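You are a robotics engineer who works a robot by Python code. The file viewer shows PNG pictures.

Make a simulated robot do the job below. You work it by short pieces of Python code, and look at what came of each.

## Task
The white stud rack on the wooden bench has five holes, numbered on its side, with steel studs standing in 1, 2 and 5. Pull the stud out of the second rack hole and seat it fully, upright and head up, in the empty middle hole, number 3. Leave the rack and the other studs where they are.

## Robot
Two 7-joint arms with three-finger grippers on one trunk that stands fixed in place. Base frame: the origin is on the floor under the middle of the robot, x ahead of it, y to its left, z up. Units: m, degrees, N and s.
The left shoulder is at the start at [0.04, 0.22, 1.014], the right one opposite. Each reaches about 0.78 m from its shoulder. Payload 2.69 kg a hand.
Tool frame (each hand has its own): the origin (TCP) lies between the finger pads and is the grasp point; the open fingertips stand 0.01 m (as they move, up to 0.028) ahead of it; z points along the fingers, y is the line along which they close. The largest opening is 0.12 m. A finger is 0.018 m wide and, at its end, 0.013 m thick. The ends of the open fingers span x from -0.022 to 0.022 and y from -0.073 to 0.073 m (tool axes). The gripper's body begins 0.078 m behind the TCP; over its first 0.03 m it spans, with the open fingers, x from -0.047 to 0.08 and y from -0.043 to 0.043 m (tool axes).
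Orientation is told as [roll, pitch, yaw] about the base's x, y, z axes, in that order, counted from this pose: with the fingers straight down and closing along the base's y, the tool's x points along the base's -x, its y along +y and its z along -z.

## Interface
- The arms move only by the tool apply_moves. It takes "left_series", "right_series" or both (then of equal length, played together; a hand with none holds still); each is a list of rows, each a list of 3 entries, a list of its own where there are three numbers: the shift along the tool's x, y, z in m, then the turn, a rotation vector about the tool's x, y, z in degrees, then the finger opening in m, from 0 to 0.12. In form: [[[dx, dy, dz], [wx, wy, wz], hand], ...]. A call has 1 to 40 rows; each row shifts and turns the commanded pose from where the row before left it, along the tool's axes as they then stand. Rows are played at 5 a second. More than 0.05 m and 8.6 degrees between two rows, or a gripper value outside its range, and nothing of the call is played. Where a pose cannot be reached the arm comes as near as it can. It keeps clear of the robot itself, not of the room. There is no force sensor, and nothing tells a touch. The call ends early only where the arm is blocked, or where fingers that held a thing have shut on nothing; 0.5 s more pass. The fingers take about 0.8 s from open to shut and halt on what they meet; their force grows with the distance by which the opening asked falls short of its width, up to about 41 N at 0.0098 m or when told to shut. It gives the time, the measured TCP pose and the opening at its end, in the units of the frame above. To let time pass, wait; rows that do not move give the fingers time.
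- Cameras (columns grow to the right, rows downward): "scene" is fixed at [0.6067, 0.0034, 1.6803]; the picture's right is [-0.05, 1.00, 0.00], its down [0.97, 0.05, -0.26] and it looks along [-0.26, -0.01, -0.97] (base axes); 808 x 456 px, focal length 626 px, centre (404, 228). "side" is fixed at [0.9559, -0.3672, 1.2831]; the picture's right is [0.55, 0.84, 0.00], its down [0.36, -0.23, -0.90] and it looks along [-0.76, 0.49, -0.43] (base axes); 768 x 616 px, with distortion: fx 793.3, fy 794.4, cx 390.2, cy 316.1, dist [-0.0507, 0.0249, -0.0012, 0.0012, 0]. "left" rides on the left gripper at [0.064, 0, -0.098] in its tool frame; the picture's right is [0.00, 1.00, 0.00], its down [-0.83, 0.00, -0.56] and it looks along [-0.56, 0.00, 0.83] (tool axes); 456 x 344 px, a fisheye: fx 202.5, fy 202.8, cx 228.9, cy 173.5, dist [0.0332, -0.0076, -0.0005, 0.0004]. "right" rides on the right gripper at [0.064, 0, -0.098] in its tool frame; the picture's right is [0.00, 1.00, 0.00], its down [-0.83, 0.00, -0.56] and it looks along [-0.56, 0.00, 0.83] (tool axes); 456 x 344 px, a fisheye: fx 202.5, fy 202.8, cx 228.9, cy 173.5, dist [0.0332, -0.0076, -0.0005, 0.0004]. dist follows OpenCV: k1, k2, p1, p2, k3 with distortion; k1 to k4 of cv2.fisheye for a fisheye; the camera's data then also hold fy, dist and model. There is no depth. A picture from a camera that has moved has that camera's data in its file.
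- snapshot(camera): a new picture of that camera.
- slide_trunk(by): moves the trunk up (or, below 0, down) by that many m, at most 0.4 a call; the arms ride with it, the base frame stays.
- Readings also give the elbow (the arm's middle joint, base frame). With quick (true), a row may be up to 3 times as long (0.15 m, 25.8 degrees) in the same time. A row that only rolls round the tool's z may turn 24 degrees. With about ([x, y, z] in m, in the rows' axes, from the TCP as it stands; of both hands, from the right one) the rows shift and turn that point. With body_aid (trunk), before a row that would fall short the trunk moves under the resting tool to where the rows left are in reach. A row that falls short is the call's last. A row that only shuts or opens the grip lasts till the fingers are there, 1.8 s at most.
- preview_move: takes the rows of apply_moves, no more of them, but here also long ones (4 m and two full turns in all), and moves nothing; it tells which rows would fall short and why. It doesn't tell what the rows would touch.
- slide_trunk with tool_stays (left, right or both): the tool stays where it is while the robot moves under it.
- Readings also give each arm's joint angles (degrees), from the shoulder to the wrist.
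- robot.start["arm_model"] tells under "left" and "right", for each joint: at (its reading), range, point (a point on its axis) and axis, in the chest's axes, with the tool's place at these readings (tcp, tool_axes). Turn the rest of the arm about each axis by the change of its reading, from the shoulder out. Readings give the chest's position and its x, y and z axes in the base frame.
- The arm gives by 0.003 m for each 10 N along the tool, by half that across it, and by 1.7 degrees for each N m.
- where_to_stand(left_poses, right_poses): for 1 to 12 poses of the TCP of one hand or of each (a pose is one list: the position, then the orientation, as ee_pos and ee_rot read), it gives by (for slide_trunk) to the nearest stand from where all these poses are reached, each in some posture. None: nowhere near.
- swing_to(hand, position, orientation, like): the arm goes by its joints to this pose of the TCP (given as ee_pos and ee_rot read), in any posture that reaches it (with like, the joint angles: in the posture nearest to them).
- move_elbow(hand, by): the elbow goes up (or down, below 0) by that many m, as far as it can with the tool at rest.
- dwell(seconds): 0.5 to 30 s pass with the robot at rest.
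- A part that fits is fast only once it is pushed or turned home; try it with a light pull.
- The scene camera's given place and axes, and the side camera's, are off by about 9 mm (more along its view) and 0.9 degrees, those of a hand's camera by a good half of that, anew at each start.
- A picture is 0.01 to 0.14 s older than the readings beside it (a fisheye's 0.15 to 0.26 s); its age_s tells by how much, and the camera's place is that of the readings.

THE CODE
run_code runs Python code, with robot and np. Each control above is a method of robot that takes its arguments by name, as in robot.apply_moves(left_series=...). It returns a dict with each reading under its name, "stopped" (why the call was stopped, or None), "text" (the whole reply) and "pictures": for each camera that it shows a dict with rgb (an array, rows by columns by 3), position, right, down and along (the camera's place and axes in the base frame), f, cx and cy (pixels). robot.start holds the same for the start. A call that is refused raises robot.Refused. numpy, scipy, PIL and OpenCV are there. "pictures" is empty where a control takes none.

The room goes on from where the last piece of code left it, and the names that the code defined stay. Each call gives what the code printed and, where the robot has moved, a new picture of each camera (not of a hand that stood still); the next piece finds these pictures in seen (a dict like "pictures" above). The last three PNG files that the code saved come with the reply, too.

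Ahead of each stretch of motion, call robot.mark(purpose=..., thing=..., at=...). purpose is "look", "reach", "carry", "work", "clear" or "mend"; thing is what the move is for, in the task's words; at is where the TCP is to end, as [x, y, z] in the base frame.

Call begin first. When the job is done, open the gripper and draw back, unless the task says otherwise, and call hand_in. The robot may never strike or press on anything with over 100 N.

Request:
begin()

```text
The code runs in /workdir/runs/start0.
t: 0.0
left_ee_pos: [0.3902, 0.1114, 1.0917]
left_ee_rot: [-0.1, -0.1, -0.2]
left_gripper_width: 0.1202
left_joint angles: [169.6, 19.2, 59.9, 77.4, -36.9, -98.9, 47.2]
left_elbow: [0.1987, 0.2965, 1.2482]
right_ee_pos: [0.3205, -0.1246, 1.1592]
right_ee_rot: [0.0, 0.1, 0.0]
right_gripper_width: 0.1199
right_joint angles: [169.6, 25.1, 80.3, 77.9, -39.4, -115.0, 60.1]
right_elbow: [0.1874, -0.319, 1.2488]
trunk travel left (down, up): [-0.381, 0.057]
chest position: [0.0215, 0.0005, 1.022]
chest axes: [[0.9331, -0.0002, -0.3597], [0.0002, 1.0, 0.0], [0.3597, -0.0001, 0.9331]]
at 0 s; pictures: scene, right, left, side
```

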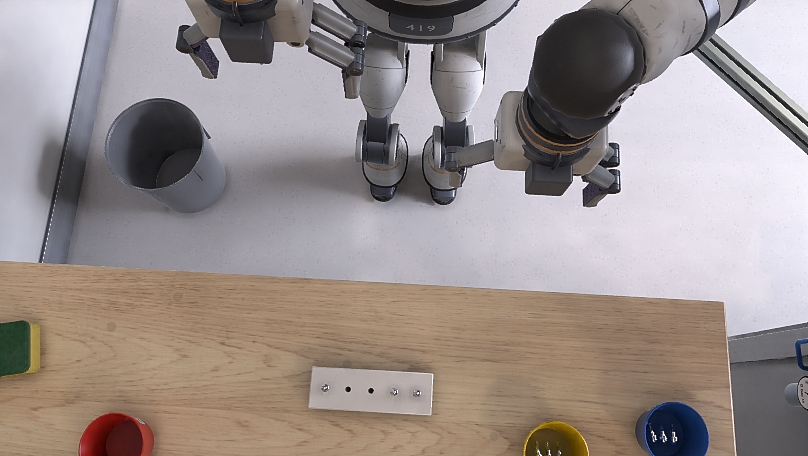

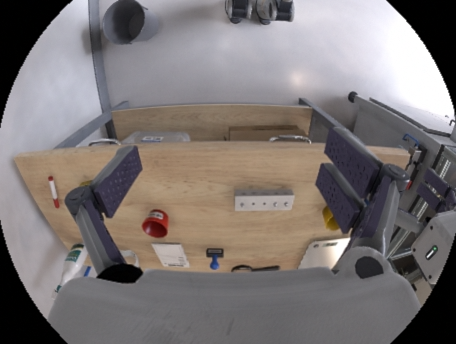

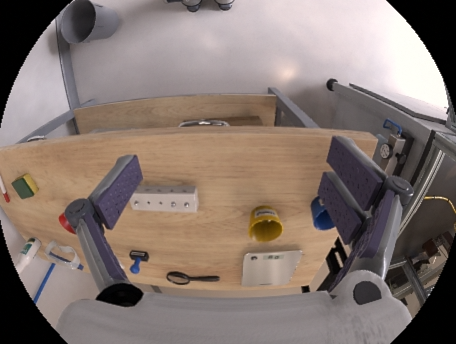

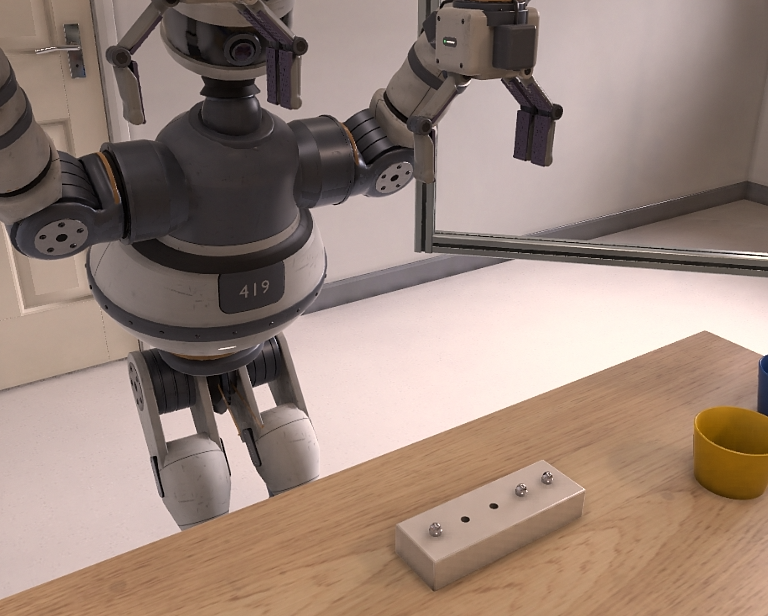

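```python
from PIL import Image
import cv2, os
st=robot.start
print(st.keys())
P=st['pictures']
for k,v in P.items():
    print(k,{a:b for a,b in v.items() if a!='rgb'})
def crop(p,box,s,name):
    im=Image.fromarray(p['rgb']).crop(box)
    im=im.resize((im.width*s,im.height*s),Image.BICUBIC); im.save(name)
crop(P['scene'],(295,350,455,430),7,'a.png')
crop(P['side'],(380,440,600,600),5,'b.png')
crop(P['left'],(120,170,220,230),10,'c.png')
print(st['arm_model'])
```

```text
dict_keys(['stopped', 'text', 't', 'left_ee_pos', 'left_ee_rot', 'left_gripper_width', 'left_joint angles', 'left_elbow', 'right_ee_pos', 'right_ee_rot', 'right_gripper_width', 'right_joint angles', 'right_elbow', 'trunk travel left (down, up)', 'chest position', 'chest axes', 'pictures', 'arm_model'])
scene {'position': array([0.6067, 0.0034, 1.6803]), 'right': array([-0.053 ,  0.9986,  0.    ]), 'down': array([ 0.9655,  0.0513, -0.2554]), 'along': array([-0.2551, -0.0135, -0.9668]), 'f': 626.4, 'cx': 404.0, 'cy': 228.0, 'age_s': 0.124}
right {'position': array([ 0.2567, -0.125 ,  1.2576]), 'right': array([-4.e-03,  1.e+00, -1.e-04]), 'down': array([0.8314, 0.0035, 0.5556]), 'along': array([ 0.5556,  0.0021, -0.8314]), 'f': 202.5, 'cx': 228.9, 'cy': 173.5, 'fy': 202.8, 'dist': array([ 0.0332, -0.0076, -0.0005,  0.0004]), 'model': 'fisheye', 'age_s': 0.213}
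left {'position': array([0.3274, 0.113 , 1.1904]), 'right': array([5.4e-03, 1.0e+00, 2.0e-04]), 'down': array([ 0.8294, -0.0046,  0.5586]), 'along': array([ 0.5587, -0.0028, -0.8294]), 'f': 202.5, 'cx': 228.9, 'cy': 173.5, 'fy': 202.8, 'dist': array([ 0.0332, -0.0076, -0.0005,  0.0004]), 'model': 'fisheye', 'age_s': 0.246}
side {'position': array([ 0.9559, -0.3672,  1.2831]), 'right': array([0.5458, 0.8379, 0.    ]), 'down': array([ 0.3572, -0.2327, -0.9046]), 'along': array([-0.758 ,  0.4937, -0.4263]), 'f': 793.3, 'cx': 390.2, 'cy': 316.1, 'fy': 794.4, 'dist': array([-0.0507,  0.0249, -0.0012,  0.0012,  0.    ]), 'model': 'radial', 'age_s': 0.121}
{'left': {'at': [169.6, 19.19, 59.85, 77.4, -36.89, -98.88, 47.18], 'range': [[-66.0, 170.0], [-23.0, 147.0], [-147.0, 147.0], [2.0, 144.0], [-164.0, 164.0], [-115.0, 115.0], [-172.0, 172.0]], 'point': [[0.02, 0.1542, 0.0], [0.02, 0.2202, 0.0], [0.0349, 0.2489, 0.0812], [0.0851, 0.2928, 0.2759], [0.1354, 0.2445, 0.3336], [0.2395, 0.112, 0.4044], [0.2594, 0.1119, 0.3531]], 'axis': [[0.0, -1.0, 0.0], [-0.9836, 0.0, 0.1806], [-0.1705, -0.3287, -0.9289], [0.8207, 0.4743, -0.3185], [-0.5694, 0.7253, -0.3869], [-0.6849, -0.6788, -0.2648], [-0.3614, 0.0009, 0.9324]], 'slides': [False, False, False, False, False, False, False], 'tcp': [0.3191, 0.1118, 0.1988], 'tool_axes': [[-0.9324, 0.0012, -0.3614], [0.0014, 1.0, -0.0004], [0.3614, -0.0009, -0.9324]]}, 'right': {'at': [169.6, 25.05, 80.31, 77.95, -39.45, -115.04, 60.06], 'range': [[-66.0, 170.0], [-23.0, 147.0], [-147.0, 147.0], [2.0, 144.0], [-164.0, 164.0], [-115.0, 115.0], [-172.0, 172.0]], 'point': [[0.02, -0.1542, 0.0], [0.02, -0.2202, 0.0], [0.0343, -0.2572, 0.0778], [0.0745, -0.3182, 0.2702], [0.1008, -0.2677, 0.3406], [0.1501, -0.1243, 0.4426], [0.1699, -0.1243, 0.3913]], 'axis':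 [[0.0, -1.0, 0.0], [0.9836, 0.0, -0.1806], [0.1636, -0.4234, 0.891], [-0.9566, 0.1525, 0.2481], [0.2698, 0.7849, 0.5578], [0.8084, -0.4994, 0.3116], [0.3597, 0.0001, -0.9331]], 'slides': [False, False, False, False, False, False, False], 'tcp': [0.2294, -0.1243, 0.2369], 'tool_axes': [[-0.9331, 0.0003, -0.3597], [0.0002, 1.0, 0.0002], [0.3597, 0.0001, -0.9331]]}}
at 0 s; pictures: a.png, b.png, c.png
```

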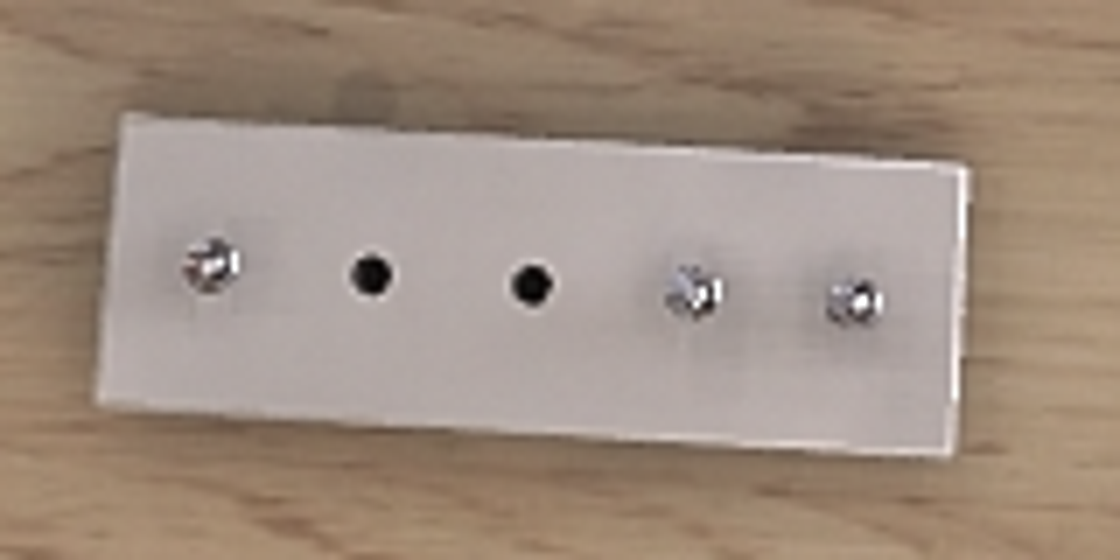

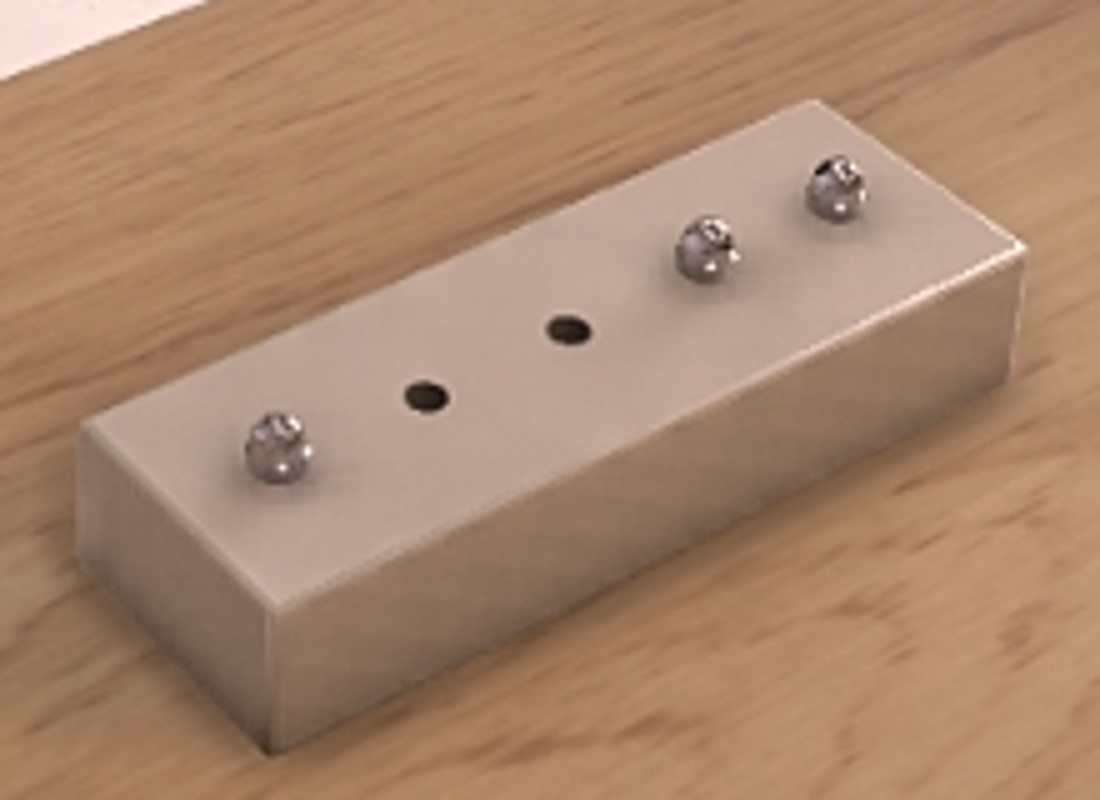

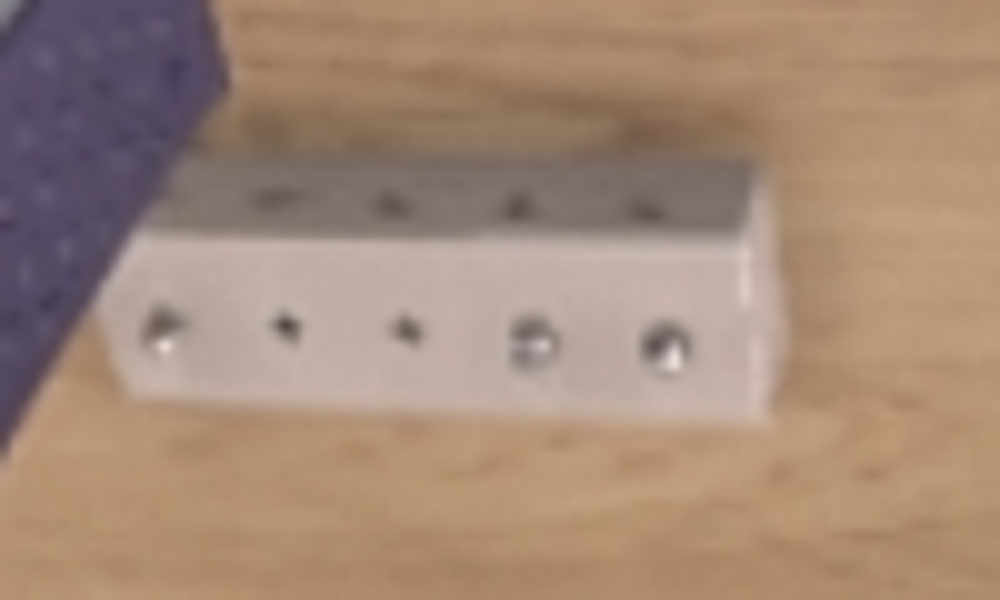

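```python
def ray(p,u,v):
    fx=p['f']; fy=p.get('fy',fx)
    K=np.array([[fx,0,p['cx']],[0,fy,p['cy']],[0,0,1.]])
    pt=np.array([[[u,v]]],float)
    if p.get('model')=='fisheye': n=cv2.fisheye.undistortPoints(pt,K,np.array(p['dist'],float))[0,0]
    elif 'dist' in p: n=cv2.undistortPoints(pt,K,np.array(p['dist'],float))[0,0]
    else: n=np.array([(u-p['cx'])/fx,(v-p['cy'])/fy])
    d=n[0]*np.array(p['right'])+n[1]*np.array(p['down'])+np.array(p['along'])
    return np.array(p['position']),d/np.linalg.norm(d)
def proj(p,X):
    X=np.atleast_2d(X).astype(float)
    R=np.array([p['right'],p['down'],p['along']]); c=(X-p['position'])@R.T
    fx=p['f']; fy=p.get('fy',fx)
    K=np.array([[fx,0,p['cx']],[0,fy,p['cy']],[0,0,1.]])
    if p.get('model')=='fisheye': return cv2.fisheye.projectPoints(c[None],np.zeros(3),np.zeros(3),K,np.array(p['dist'],float))[0][0]
    return cv2.projectPoints(c,np.zeros(3),np.zeros(3),K,np.array(p.get('dist',np.zeros(5)),float))[0][:,0]
def tri(rs):
    A=np.zeros((3,3));b=np.zeros(3)
    for o,d in rs:
        M=np.eye(3)-np.outer(d,d);A+=M;b+=M@o
    X=np.linalg.solve(A,b)
    return X,[round(float(np.linalg.norm(np.cross(X-o,d))),4) for o,d in rs]
def onz(r,z):
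    o,d=r; return o+d*(z-o[2])/d[2]
np.set_printoptions(precision=4,suppress=True)
sc=lambda x,y:(295+x/7-.5,350+y/7-.5)
sd=lambda x,y:(380+x/5-.5,440+y/5-.5)
pts={'h4':(sc(371,275),sd(426,397)),'h3':(sc(532,285),sd(569,330)),'s5':(sc(210,265),sd(278,447)),'s2':(sc(694,292),sd(706,249)),'s1':(sc(855,301),sd(836,188)),
'c_near_r':(sc(124,114),sd(80,428)),'c_far_r':(sc(97,404),sd(273,612)),'c_near_l':(sc(970,165),sd(814,97)),'c_far_l':(sc(953,456),sd(1026,247))}
for k,(a,b) in pts.items():
    print(k,*tri([ray(P['scene'],*a),ray(P['side'],*b)]))
lf=lambda x,y:(120+x/10-.5,170+y/10-.5)
for k,c in {'h4':lf(287,327),'h3':lf(407,330)}.items():
    a,b=pts[k]
    print(k,*tri([ray(P['scene'],*a),ray(P['side'],*b),ray(P['left'],*c)]))
crop(P['right'],(220,175,310,225),10,'c.png')
crop(P['scene'],(510,390,720,456),5,'a.png')
```

```text
h4 [ 0.6023 -0.0675  0.9017] [0.0037, 0.0037]
h3 [ 0.6022 -0.0399  0.9018] [0.004, 0.004]
s5 [ 0.6024 -0.0947  0.9051] [0.0034, 0.0034]
s2 [ 0.6017 -0.0121  0.9048] [0.0043, 0.0043]
s1 [0.6015 0.0153 0.9048] [0.0045, 0.0045]
c_near_r [ 0.5779 -0.1126  0.8995] [0.0033, 0.0033]
c_far_r [ 0.6262 -0.1126  0.9015] [0.0036, 0.0036]
c_near_l [0.5774 0.034  0.9005] [0.0049, 0.0049]
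c_far_l [0.6258 0.0332 0.9014] [0.0048, 0.0048]
h4 [ 0.6    -0.0629  0.894 ] [0.0054, 0.0066, 0.0062]
h3 [ 0.5997 -0.0352  0.8942] [0.0057, 0.0065, 0.0058]
at 0 s; pictures: c.png, a.png
```

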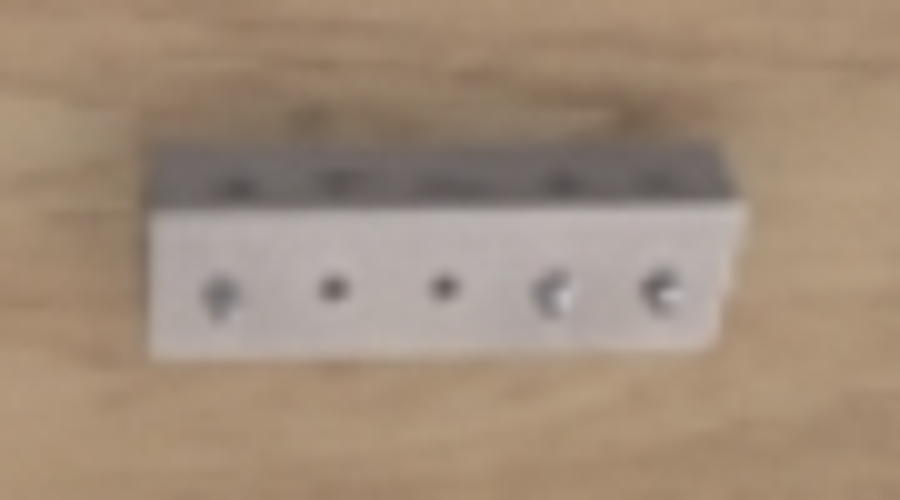

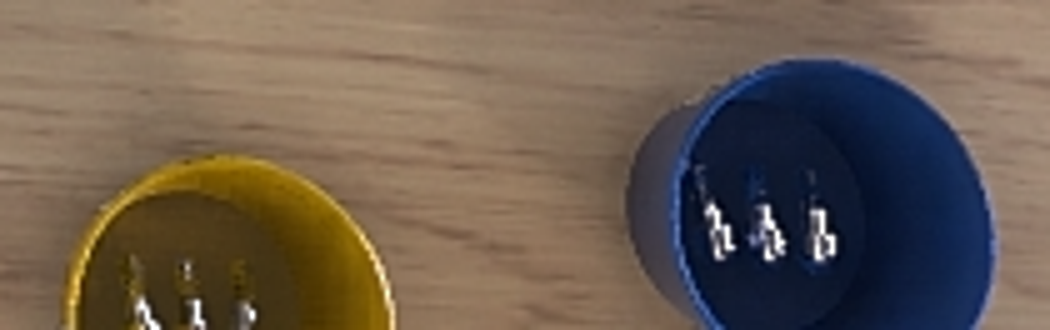

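```python
crop(P['side'],(400,0,580,200),5,'a.png')
crop(P['side'],(90,0,320,140),5,'b.png')
crop(P['right'],(0,0,456,344),3,'c.png')
for hand in ['left','right']:
  for yaw in [90,-90]:
    ps=[[0.60,-0.01,0.91,0,0,yaw],[0.60,-0.04,0.91,0,0,yaw],[0.60,-0.01,0.99,0,0,yaw],[0.60,-0.04,0.99,0,0,yaw]]
    try:
        r=robot.where_to_stand(**{hand+'_poses':ps}); print(hand,yaw,r['text'])
    except Exception as e: print(e)
```

```text
left 90 by: None
left -90 by: None
right 90 by: None
right -90 by: None
at 0 s; pictures: scene, side, a.png, b.png, c.png
```

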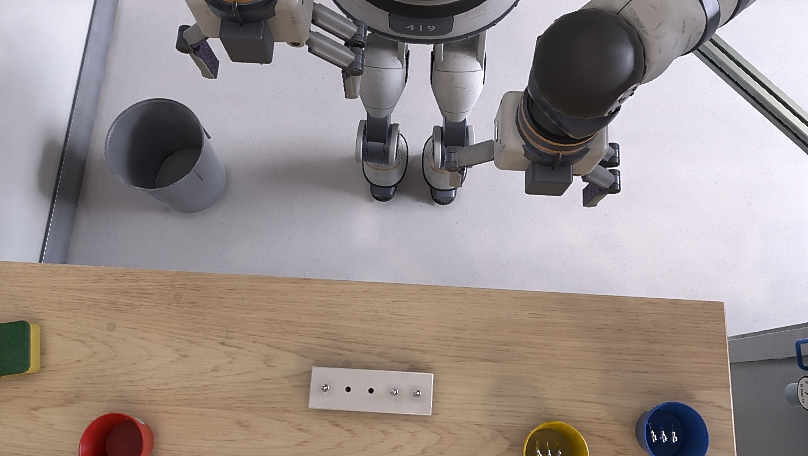

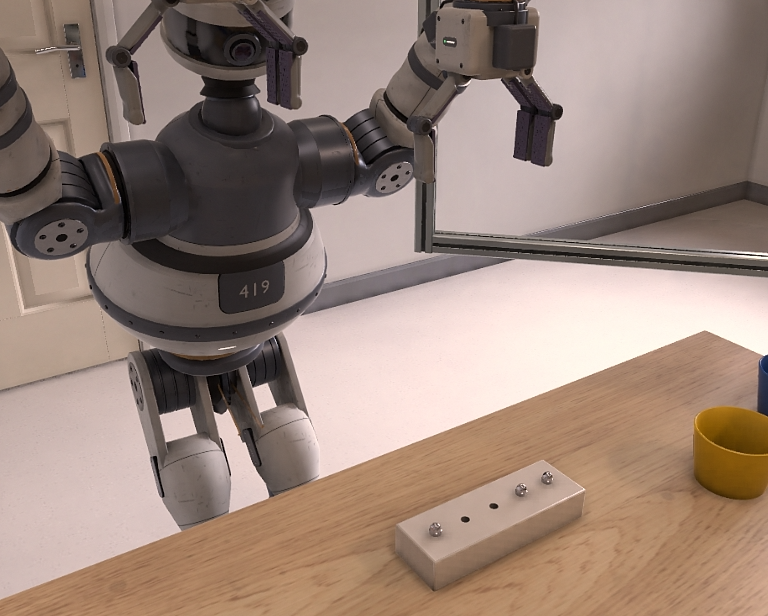

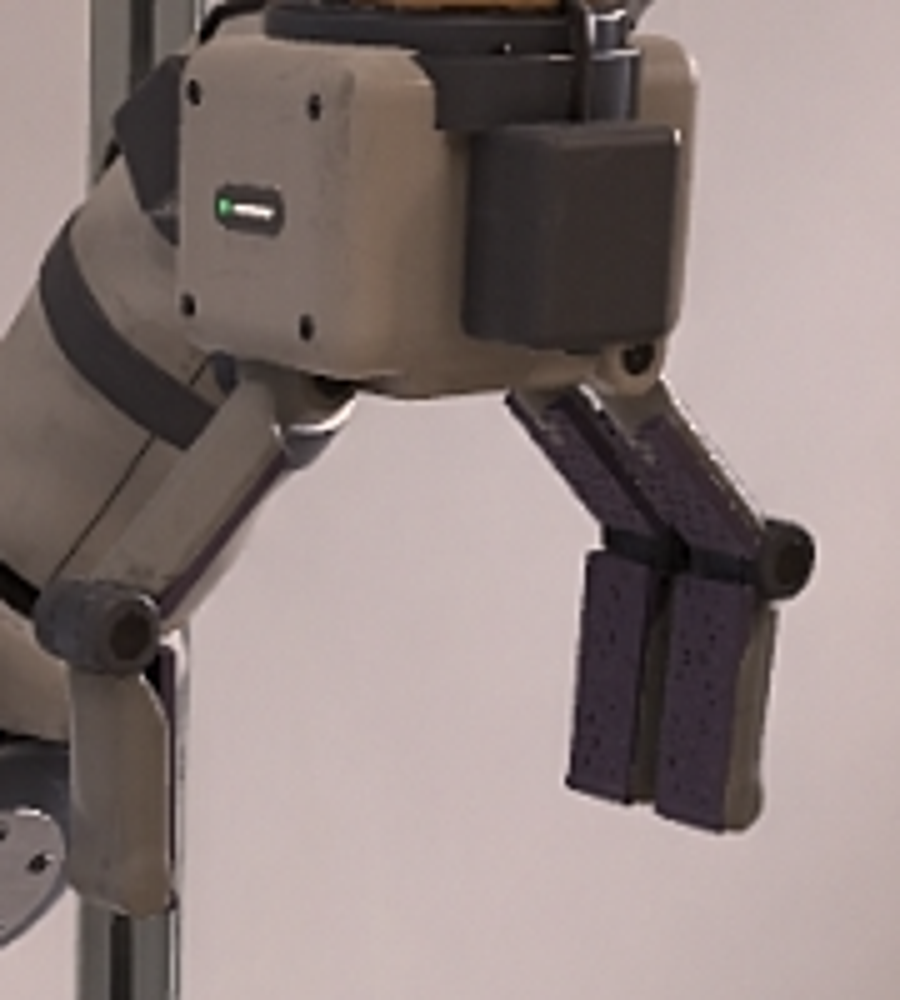

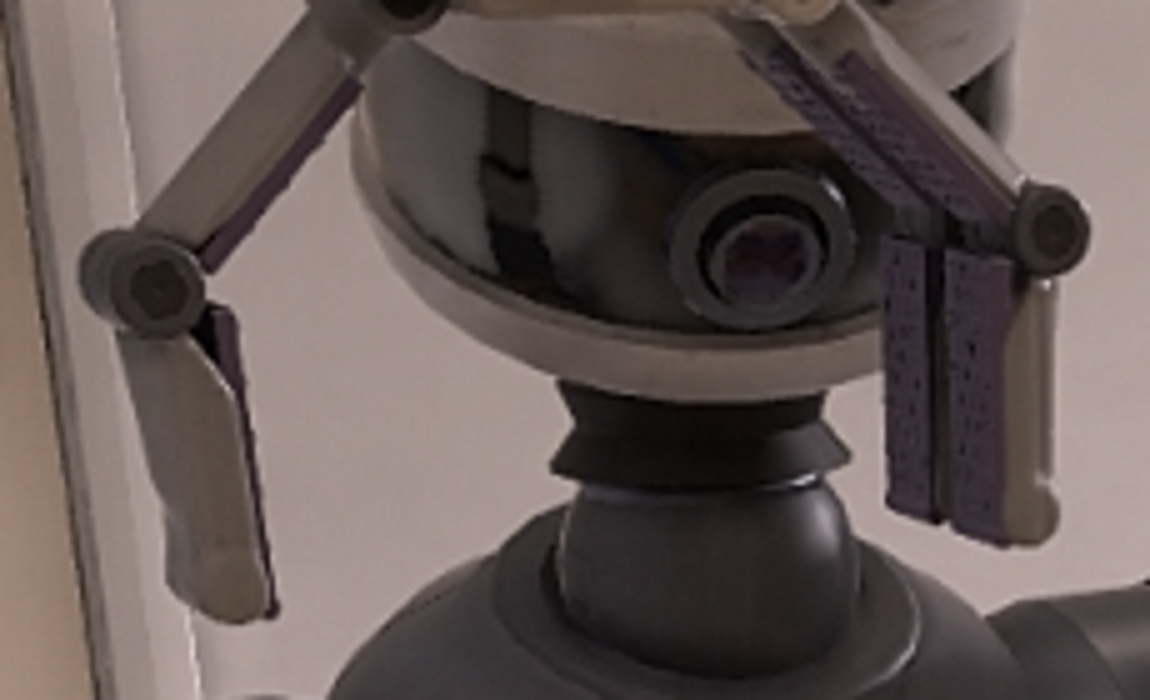

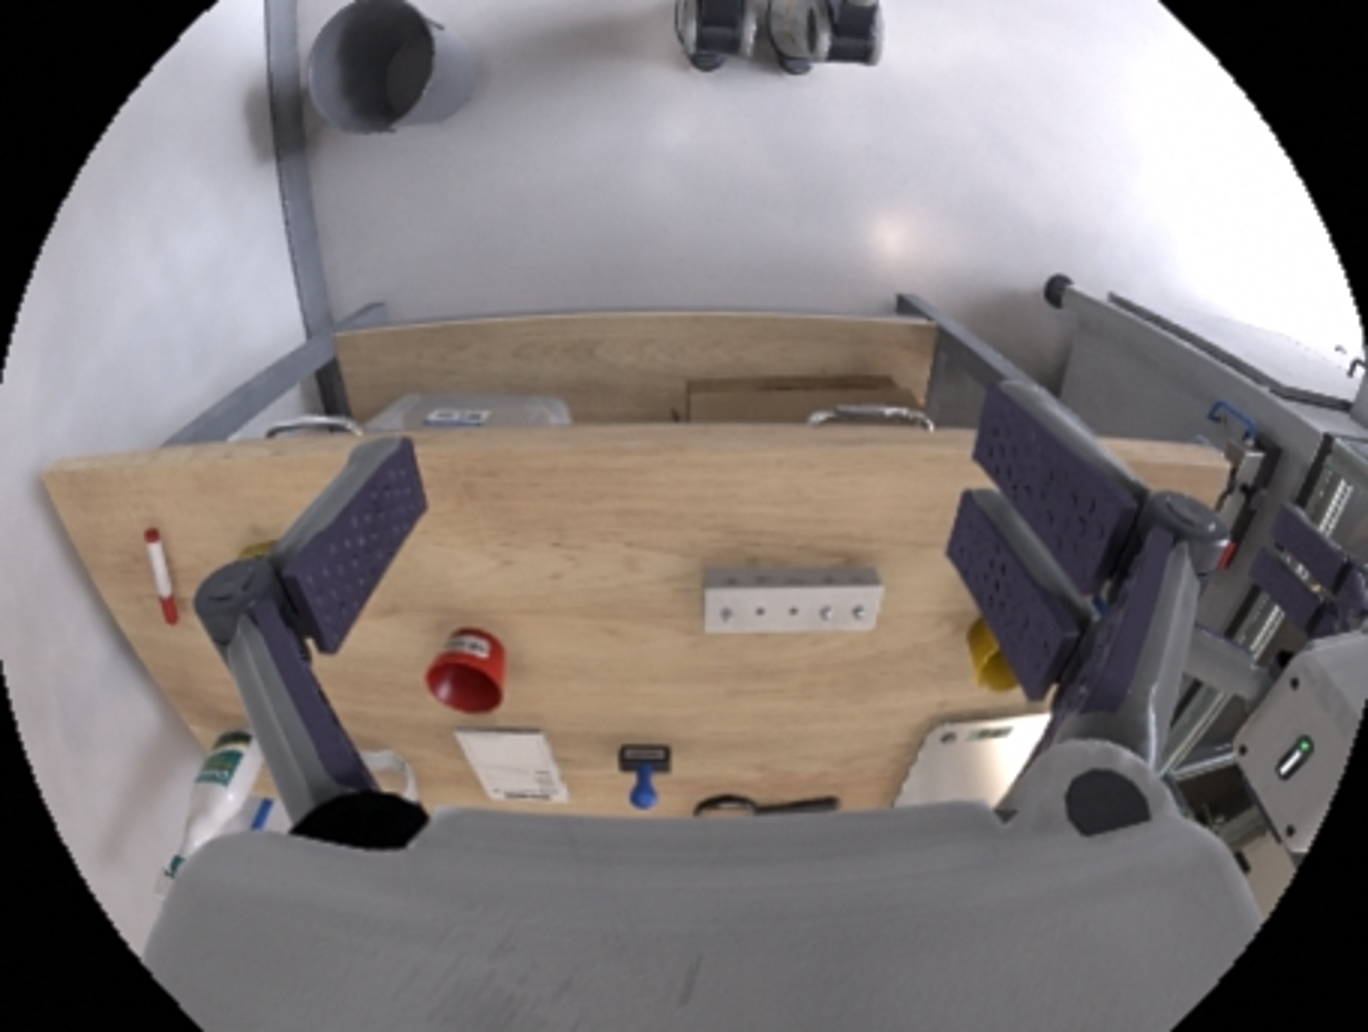

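```python
for hand in ['left','right']:
  for yaw in [0,-20 if hand=='left' else 20]:
   for pitch in [0,-5,-10,-15,-20,-30]:
    out=[]
    for ps in ([[0.60,-0.01,0.92,0,pitch,yaw],[0.60,-0.04,0.92,0,pitch,yaw]],[[0.60,-0.01,0.92,0,pitch,yaw],[0.60,-0.04,0.92,0,pitch,yaw],[0.60,-0.01,0.96,0,pitch,yaw],[0.60,-0.04,0.96,0,pitch,yaw]]):
        r=robot.where_to_stand(**{hand+'_poses':ps}); out.append(r['text'])
    print(hand,yaw,pitch,out)
```

```text
left 0 0 ['by: None', 'by: None']
left 0 -5 ['by: None', 'by: None']
left 0 -10 ['by: None', 'by: None']
left 0 -15 ['by: None', 'by: None']
left 0 -20 ['by: None', 'by: None']
left 0 -30 ['by: 0.0', 'by: None']
left -20 0 ['by: None', 'by: None']
left -20 -5 ['by: None', 'by: None']
left -20 -10 ['by: None', 'by: None']
left -20 -15 ['by: None', 'by: None']
left -20 -20 ['by: None', 'by: None']
left -20 -30 ['by: 0.0', 'by: 0.0']
right 0 0 ['by: None', 'by: None']
right 0 -5 ['by: None', 'by: None']
right 0 -10 ['by: None', 'by: None']
right 0 -15 ['by: None', 'by: None']
right 0 -20 ['by: None', 'by: None']
right 0 -30 ['by: 0.0', 'by: 0.0']
right 20 0 ['by: None', 'by: None']
right 20 -5 ['by: None', 'by: None']
right 20 -10 ['by: None', 'by: None']
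right 20 -15 ['by: None', 'by: None']
right 20 -20 ['by: None', 'by: None']
right 20 -30 ['by: 0.0', 'by: 0.0']
at 0 s; pictures: scene, side
```

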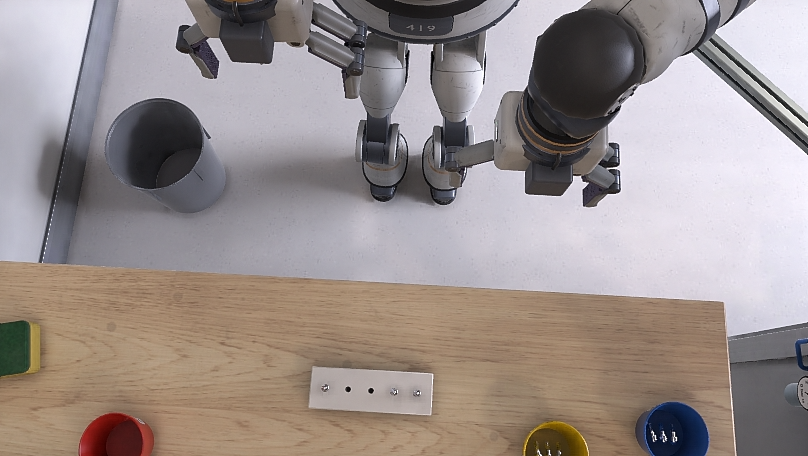

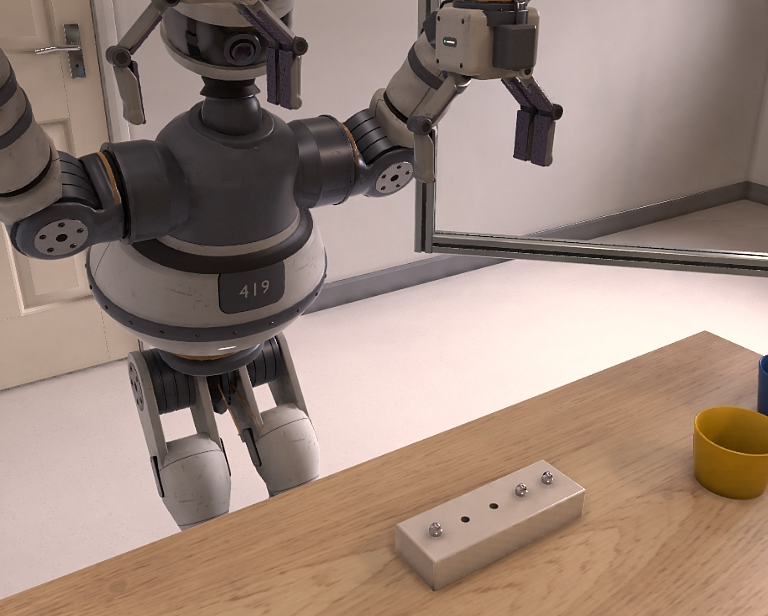

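```python
from scipy.spatial.transform import Rotation as Rot
R0=np.diag([-1.,1,-1])
def Rof(rpy): return Rot.from_euler('xyz',rpy,degrees=True).as_matrix()@R0
def rpyof(R): return Rot.from_matrix(R@R0).as_euler('xyz',degrees=True)
def row(p0,Ra,p1,Rb,w):
    return [list(map(float,Ra.T@(np.array(p1)-p0))),list(map(float,Rot.from_matrix(Ra.T@Rb).as_rotvec(degrees=True))),float(w)]
for hand,yaw in [('right',20),('left',-22)]:
    p0=np.array(st[hand+'_ee_pos']);Ra=Rof(st[hand+'_ee_rot'])
    for pitch in [0,-10,-13,-16,-20]:
        Rb=Rof([0,pitch,yaw]); p1=np.array([0.60,-0.01,0.898])-0.028*Rb[:,2]
        r=robot.preview_move(**{hand+'_series':[row(p0,Ra,p1,Rb,0.03),row(p1,Rb,p1+[0,0,0.03],Rb,0.03)]})
        w=robot.where_to_stand(**{hand+'_poses':[list(map(float,p1))+[0,pitch,yaw]]})
        print(hand,pitch,r['text'],'|',w['text'],'\n')
```

```text
right 0 right hand would fall short: row 1, 2 (row 1: the arm is stretched; short by 0.084 m and 5.0 degrees; no clear posture reaches the last pose from here; it does with the tool turned by [10.0, -28.0, 0.0] degrees about the base axes; with body_aid the robot looks for a place from which the rows are in reach) | by: None 

right -10 right hand would fall short: row 1, 2 (row 1: the arm is stretched; short by 0.012 m and 1.0 degrees; no clear posture reaches the last pose from here; it does with the tool turned by [5.0, -14.0, 0.0] degrees about the base axes; with body_aid the robot looks for a place from which the rows are in reach) | by: None 

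right -13 every row is in reach | by: None 

right -16 every row is in reach | by: None 

right -20 every row is in reach | by: 0.0 

left 0 left hand would fall short: row 1, 2 (row 1: the arm is stretched; short by 0.089 m and 7.0 degrees; no clear posture reaches the last pose from here; it does with the tool turned by [-11.0, -28.0, 0.0] degrees about the base axes; with body_aid the robot looks for a place from which the rows are in reach) | by: None 

left -10 left hand would fall short: row 1, 2 (row 1: the arm is stretched; short by 0.023 m and 2.0 degrees; no clear posture reaches the last pose from here; it does with the tool turned by [11.0, -27.0, 4.0] degrees about the base axes; with body_aid the robot looks for a place from which the rows are in reach) | by: None 

left -13 left hand would fall short: row 2 (row 2: the arm is stretched; short by 0.021 m and 0.0 degrees; no clear posture reaches the last pose from here; it does with the tool turned by [-6.0, -14.0, 0.0] degrees about the base axes; with body_aid the robot looks for a place from which the rows are in reach) | by: None 

left -16 every row is in reach | by: None 

left -20 every row is in reach | by: 0.0
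at 0 s; pictures: scene, side
```

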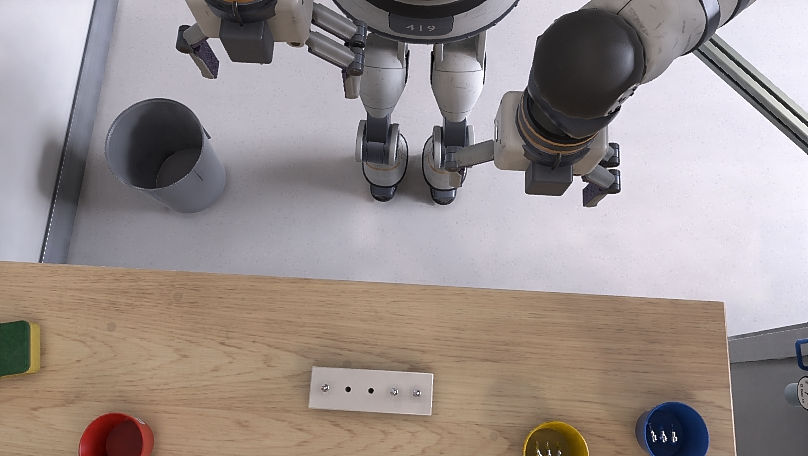

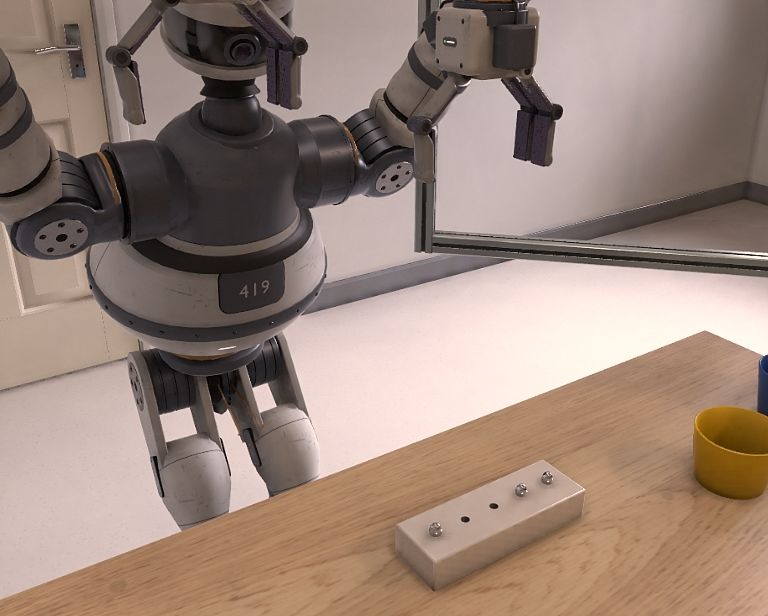

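```python
hand='right';yaw=20
for dz in [0,0.03]:
  for pitch in [-16,-16.5,-17,-17.5,-18,-18.5,-19,-20,-21,-22]:
    Rb=Rof([0,pitch,yaw]); p1=np.array([0.60,-0.01,0.898+dz])-0.028*Rb[:,2]
    w=robot.where_to_stand(**{hand+'_poses':[list(map(float,p1))+[0,pitch,yaw]]})
    print(dz,pitch,w['text'])
rt=lambda x,y:(220+x/10-.5,175+y/10-.5)
for k,c,d in [('h4',lf(287,327),rt(334,289)),('h3',lf(407,330),rt(444,287))]:
    a,b=pts[k]
    print(k,*tri([ray(P['scene'],*a),ray(P['side'],*b),ray(P['left'],*c),ray(P['right'],*d)]),*tri([ray(P['left'],*c),ray(P['right'],*d)]))
def avg(cam,n=6):
    ims=[]
    for i in range(n):
        p=robot.snapshot(camera=cam)['pictures'][cam]; ims.append(p['rgb'].astype(float))
    p=dict(p); p['rgb']=np.mean(ims,0).round().astype(np.uint8); return p
S0=avg('side');C0=avg('scene');H0=avg('right')
crop(S0,(480,462,565,520),14,'a.png')
crop(C0,(640,415,700,456),16,'b.png')
```

```text
0 -16 by: None
0 -16.5 by: None
0 -17 by: None
0 -17.5 by: None
0 -18 by: None
0 -18.5 by: 0.0
0 -19 by: 0.0
0 -20 by: 0.0
0 -21 by: 0.0
0 -22 by: 0.0
0.03 -16 by: None
0.03 -16.5 by: None
0.03 -17 by: None
0.03 -17.5 by: None
0.03 -18 by: None
0.03 -18.5 by: None
0.03 -19 by: None
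0.03 -20 by: 0.0
0.03 -21 by: 0.0
0.03 -22 by: 0.0
h4 [ 0.5981 -0.0631  0.8903] [0.0072, 0.0068, 0.006, 0.0062] [ 0.6056 -0.0626  0.8793] [0.0042, 0.0042]
h3 [ 0.5979 -0.0353  0.8905] [0.0075, 0.0068, 0.0056, 0.0064] [ 0.6049 -0.0344  0.8798] [0.0043, 0.0043]
at 0 s; pictures: scene, side, a.png, b.png
```

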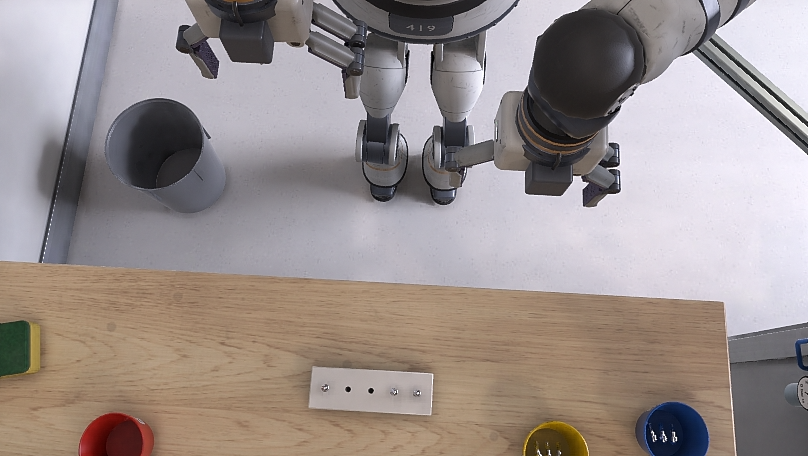

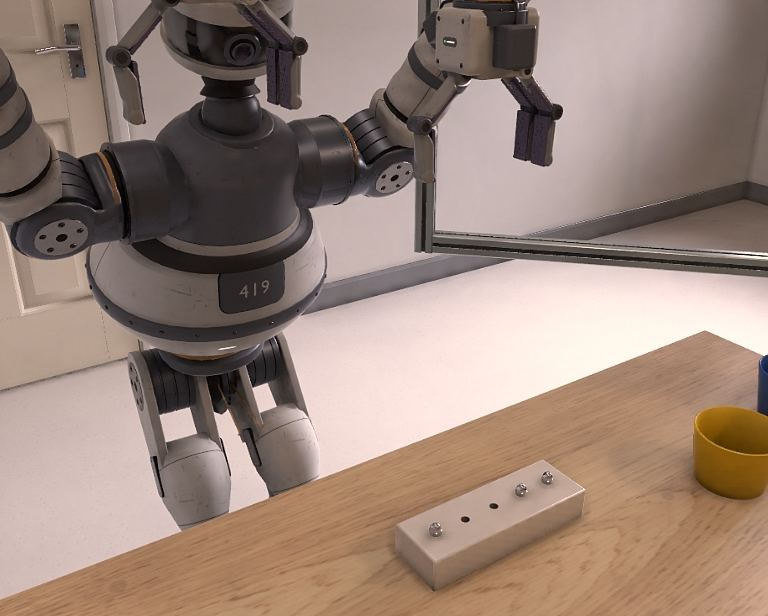

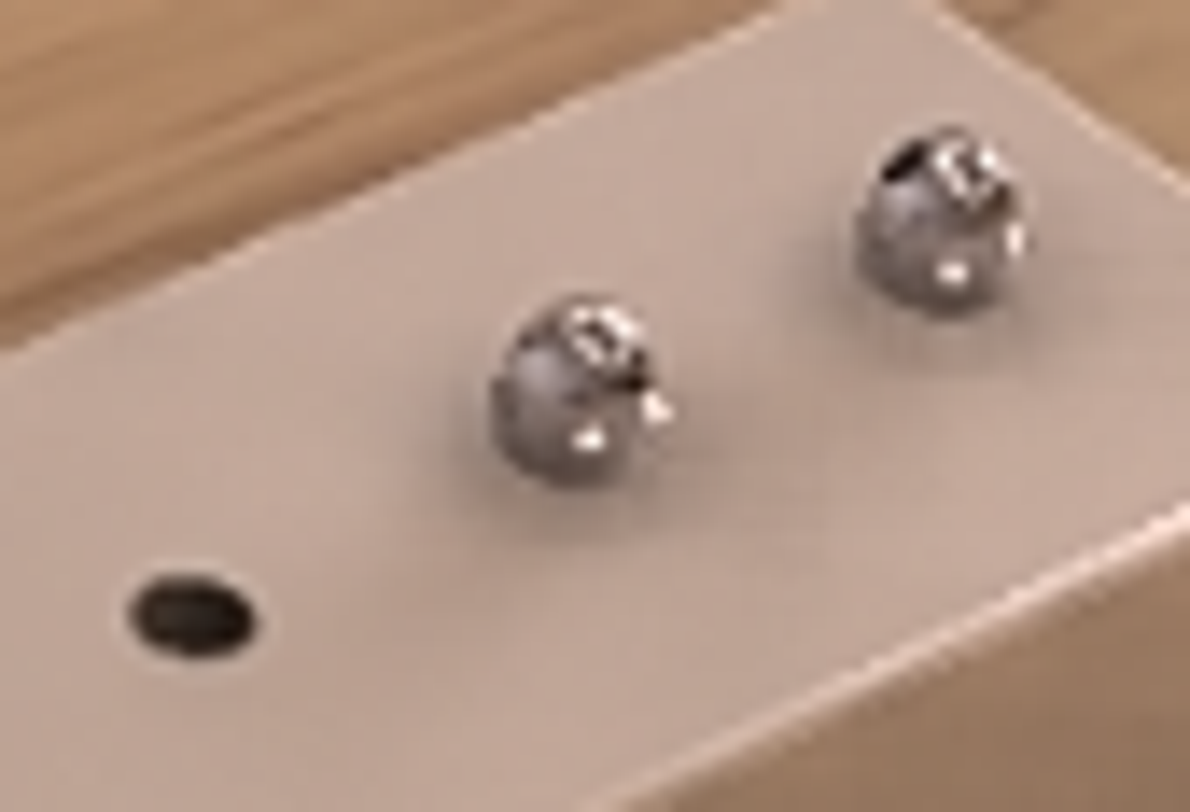

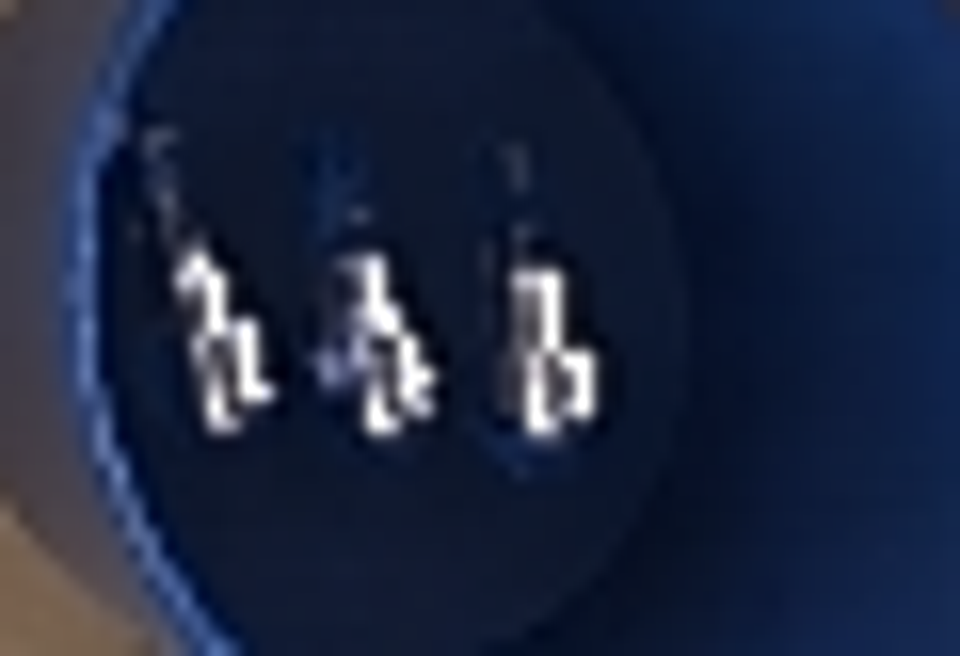

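```python
from scipy.spatial.transform import Slerp
cmd={'p':np.array(st['right_ee_pos']),'R':Rof(st['right_ee_rot']),'w':0.12}
log=[]
def plan(p1,R1=None,w1=None,n=None,ease=True,start=None):
    s0=start or cmd
    p0,Ra,w0=s0['p'],s0['R'],s0['w']
    R1=Ra if R1 is None else R1; w1=w0 if w1 is None else w1; p1=np.array(p1,float)
    sl=Slerp([0,1],Rot.from_matrix([Ra,R1]));rows=[];pp,Rp=p0,Ra
    for i in range(1,n+1):
        t=i/n; s=(3*t*t-2*t**3) if ease else t
        p=p0+(p1-p0)*s;R=sl(min(s,1)).as_matrix()
        rows.append(row(pp,Rp,p,R,w0+(w1-w0)*t));pp,Rp=p,R
    return rows,{'p':p1,'R':R1,'w':w1}
def play(rows,end):
    r=robot.apply_moves(right_series=rows); cmd.update(end); log.append(r)
    print(r['text']); print('cmd',cmd['p'],rpyof(cmd['R'])); return r
views=[{'H':H0,'S':S0,'C':C0,'r':st}]
def look(r):
    v={'H':avg('right',4),'S':avg('side',4),'C':avg('scene',2),'r':r,'cmd':dict(cmd)};views.append(v);return v
tgt=[0.555,-0.025,0.99]
rows,end=plan(tgt,Rof([0,-14,18]),0.03,n=11)
print(robot.preview_move(right_series=rows)['text'])
robot.mark(purpose='reach',thing='stud in rack hole 2',at=tgt)
r=play(rows,end);v=look(r)
crop(v['H'],(128,70,328,240),6,'a.png')
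```

```text
every row is in reach
t: 2.6
left_ee_pos: [0.3902, 0.1115, 1.0918]
left_ee_rot: [0.0, -0.1, -0.2]
left_gripper_width: 0.1202
left_joint angles: [169.6, 19.2, 59.8, 77.4, -36.9, -98.8, 47.2]
left_elbow: [0.1982, 0.2937, 1.248]
right_ee_pos: [0.553, -0.0259, 0.9916]
right_ee_rot: [-0.2, -13.9, 18.0]
right_gripper_width: 0.0295
right_joint angles: [140.3, 3.0, 73.7, 49.5, -65.1, -86.3, 26.4]
right_elbow: [0.2987, -0.206, 1.1492]
right joints allow a turn about the tool's z of: [150.0, -200.0]
trunk travel left (down, up): [-0.381, 0.057]
chest position: [0.0214, 0.0006, 1.0222]
chest axes: [[0.9333, 0.0, -0.359], [0.0, 1.0, -0.0001], [0.359, 0.0001, 0.9333]]
cmd [ 0.555 -0.025  0.99 ] [  0. -14.  18.]
at 3 s; pictures: scene, right, side, a.png
```

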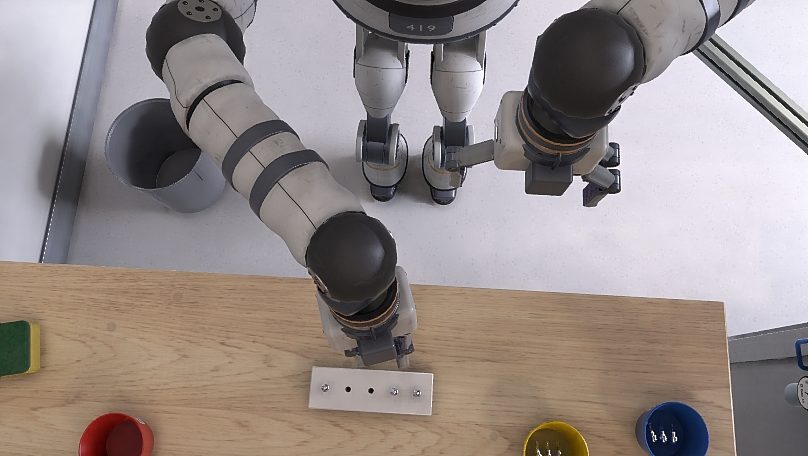

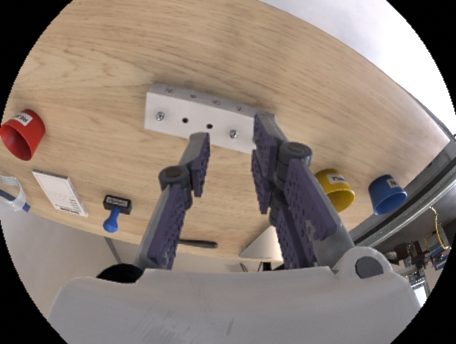

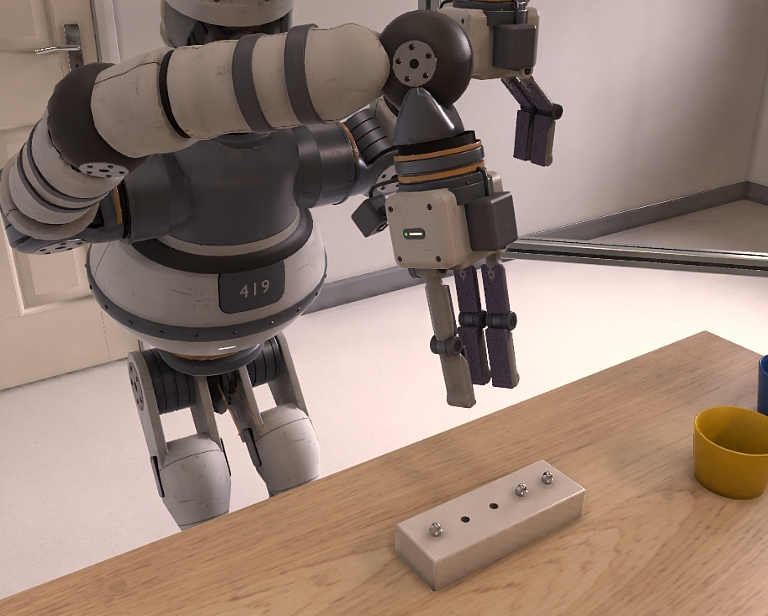

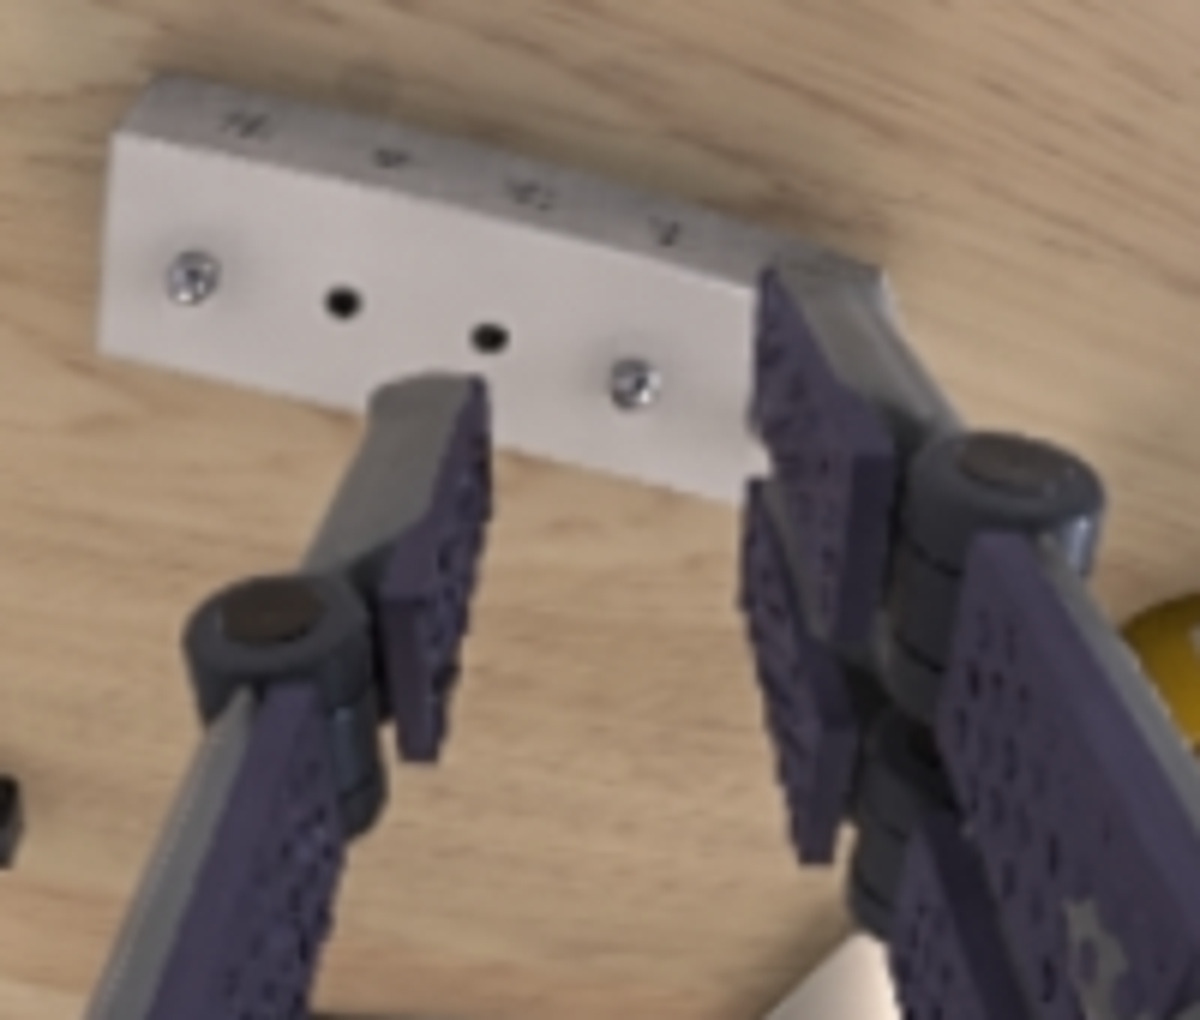

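```python
from PIL import ImageDraw
def gcrop(p,box,s,name,gamma=0.7,marks=(),lines=()):
    a=(255*(p['rgb']/255.)**gamma).astype(np.uint8)
    im=Image.fromarray(a).crop(box); im=im.resize((im.width*s,im.height*s),Image.BICUBIC)
    d=ImageDraw.Draw(im)
    f=lambda q:((q[0]+.5-box[0])*s,(q[1]+.5-box[1])*s)
    for q in marks:
        x,y=f(q); d.line([x-6,y,x+6,y],fill=(0,255,0)); d.line([x,y-6,x,y+6],fill=(0,255,0))
    for L in lines: d.line([f(q) for q in L],fill=(255,0,0))
    im.save(name)
def hole(p,u,v,r=5):
    g=p['rgb'].astype(float).mean(2)
    for it in range(4):
        yy,xx=np.mgrid[0:g.shape[0],0:g.shape[1]]
        d=np.hypot(xx-u,yy-v); bg=np.median(g[(d>r)&(d<r+2)])
        w=np.clip(bg*0.93-g,0,None)*(d<=r); u,v=(w*xx).sum()/w.sum(),(w*yy).sum()/w.sum()
    return np.array([u,v])
gcrop(v['S'],(430,340,530,420),12,'a.png')
gcrop(v['H'],(180,100,300,220),9,'b.png')
gcrop(H0,(300,115,400,240),9,'c.png')
print({a:b for a,b in v['H'].items() if a!='rgb'})
rr=robot.snapshot(camera='right');print(rr['text'])
R=Rof(r['right_ee_rot']);print(R.T@(v['H']['position']-r['right_ee_pos']),R.T@v['H']['right'],R.T@v['H']['down'],R.T@v['H']['along'])
R=Rof(st['right_ee_rot']);print(R.T@(H0['position']-st['right_ee_pos']),R.T@H0['right'],R.T@H0['down'],R.T@H0['along'])
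```

```text
{'position': array([ 0.4716, -0.0516,  1.0701]), 'right': array([-0.3126,  0.9498, -0.0077]), 'down': array([0.6389, 0.2163, 0.7382]), 'along': array([ 0.7028,  0.2259, -0.6745]), 'f': 202.5, 'cx': 228.9, 'cy': 173.5, 'fy': 202.8, 'dist': array([ 0.0332, -0.0076, -0.0005,  0.0004]), 'model': 'fisheye', 'age_s': 0.239}
taken
[ 0.064   0.0004 -0.0967] [0.0055 0.9999 0.0031] [-0.8321  0.0063 -0.5546] [-0.5546  0.0006  0.8321]
[ 0.064  -0.0004 -0.0983] [0.004  1.     0.0001] [-0.8304  0.0035 -0.5571] [-0.5571  0.0021  0.8304]
at 3 s; pictures: a.png, b.png, c.png
```

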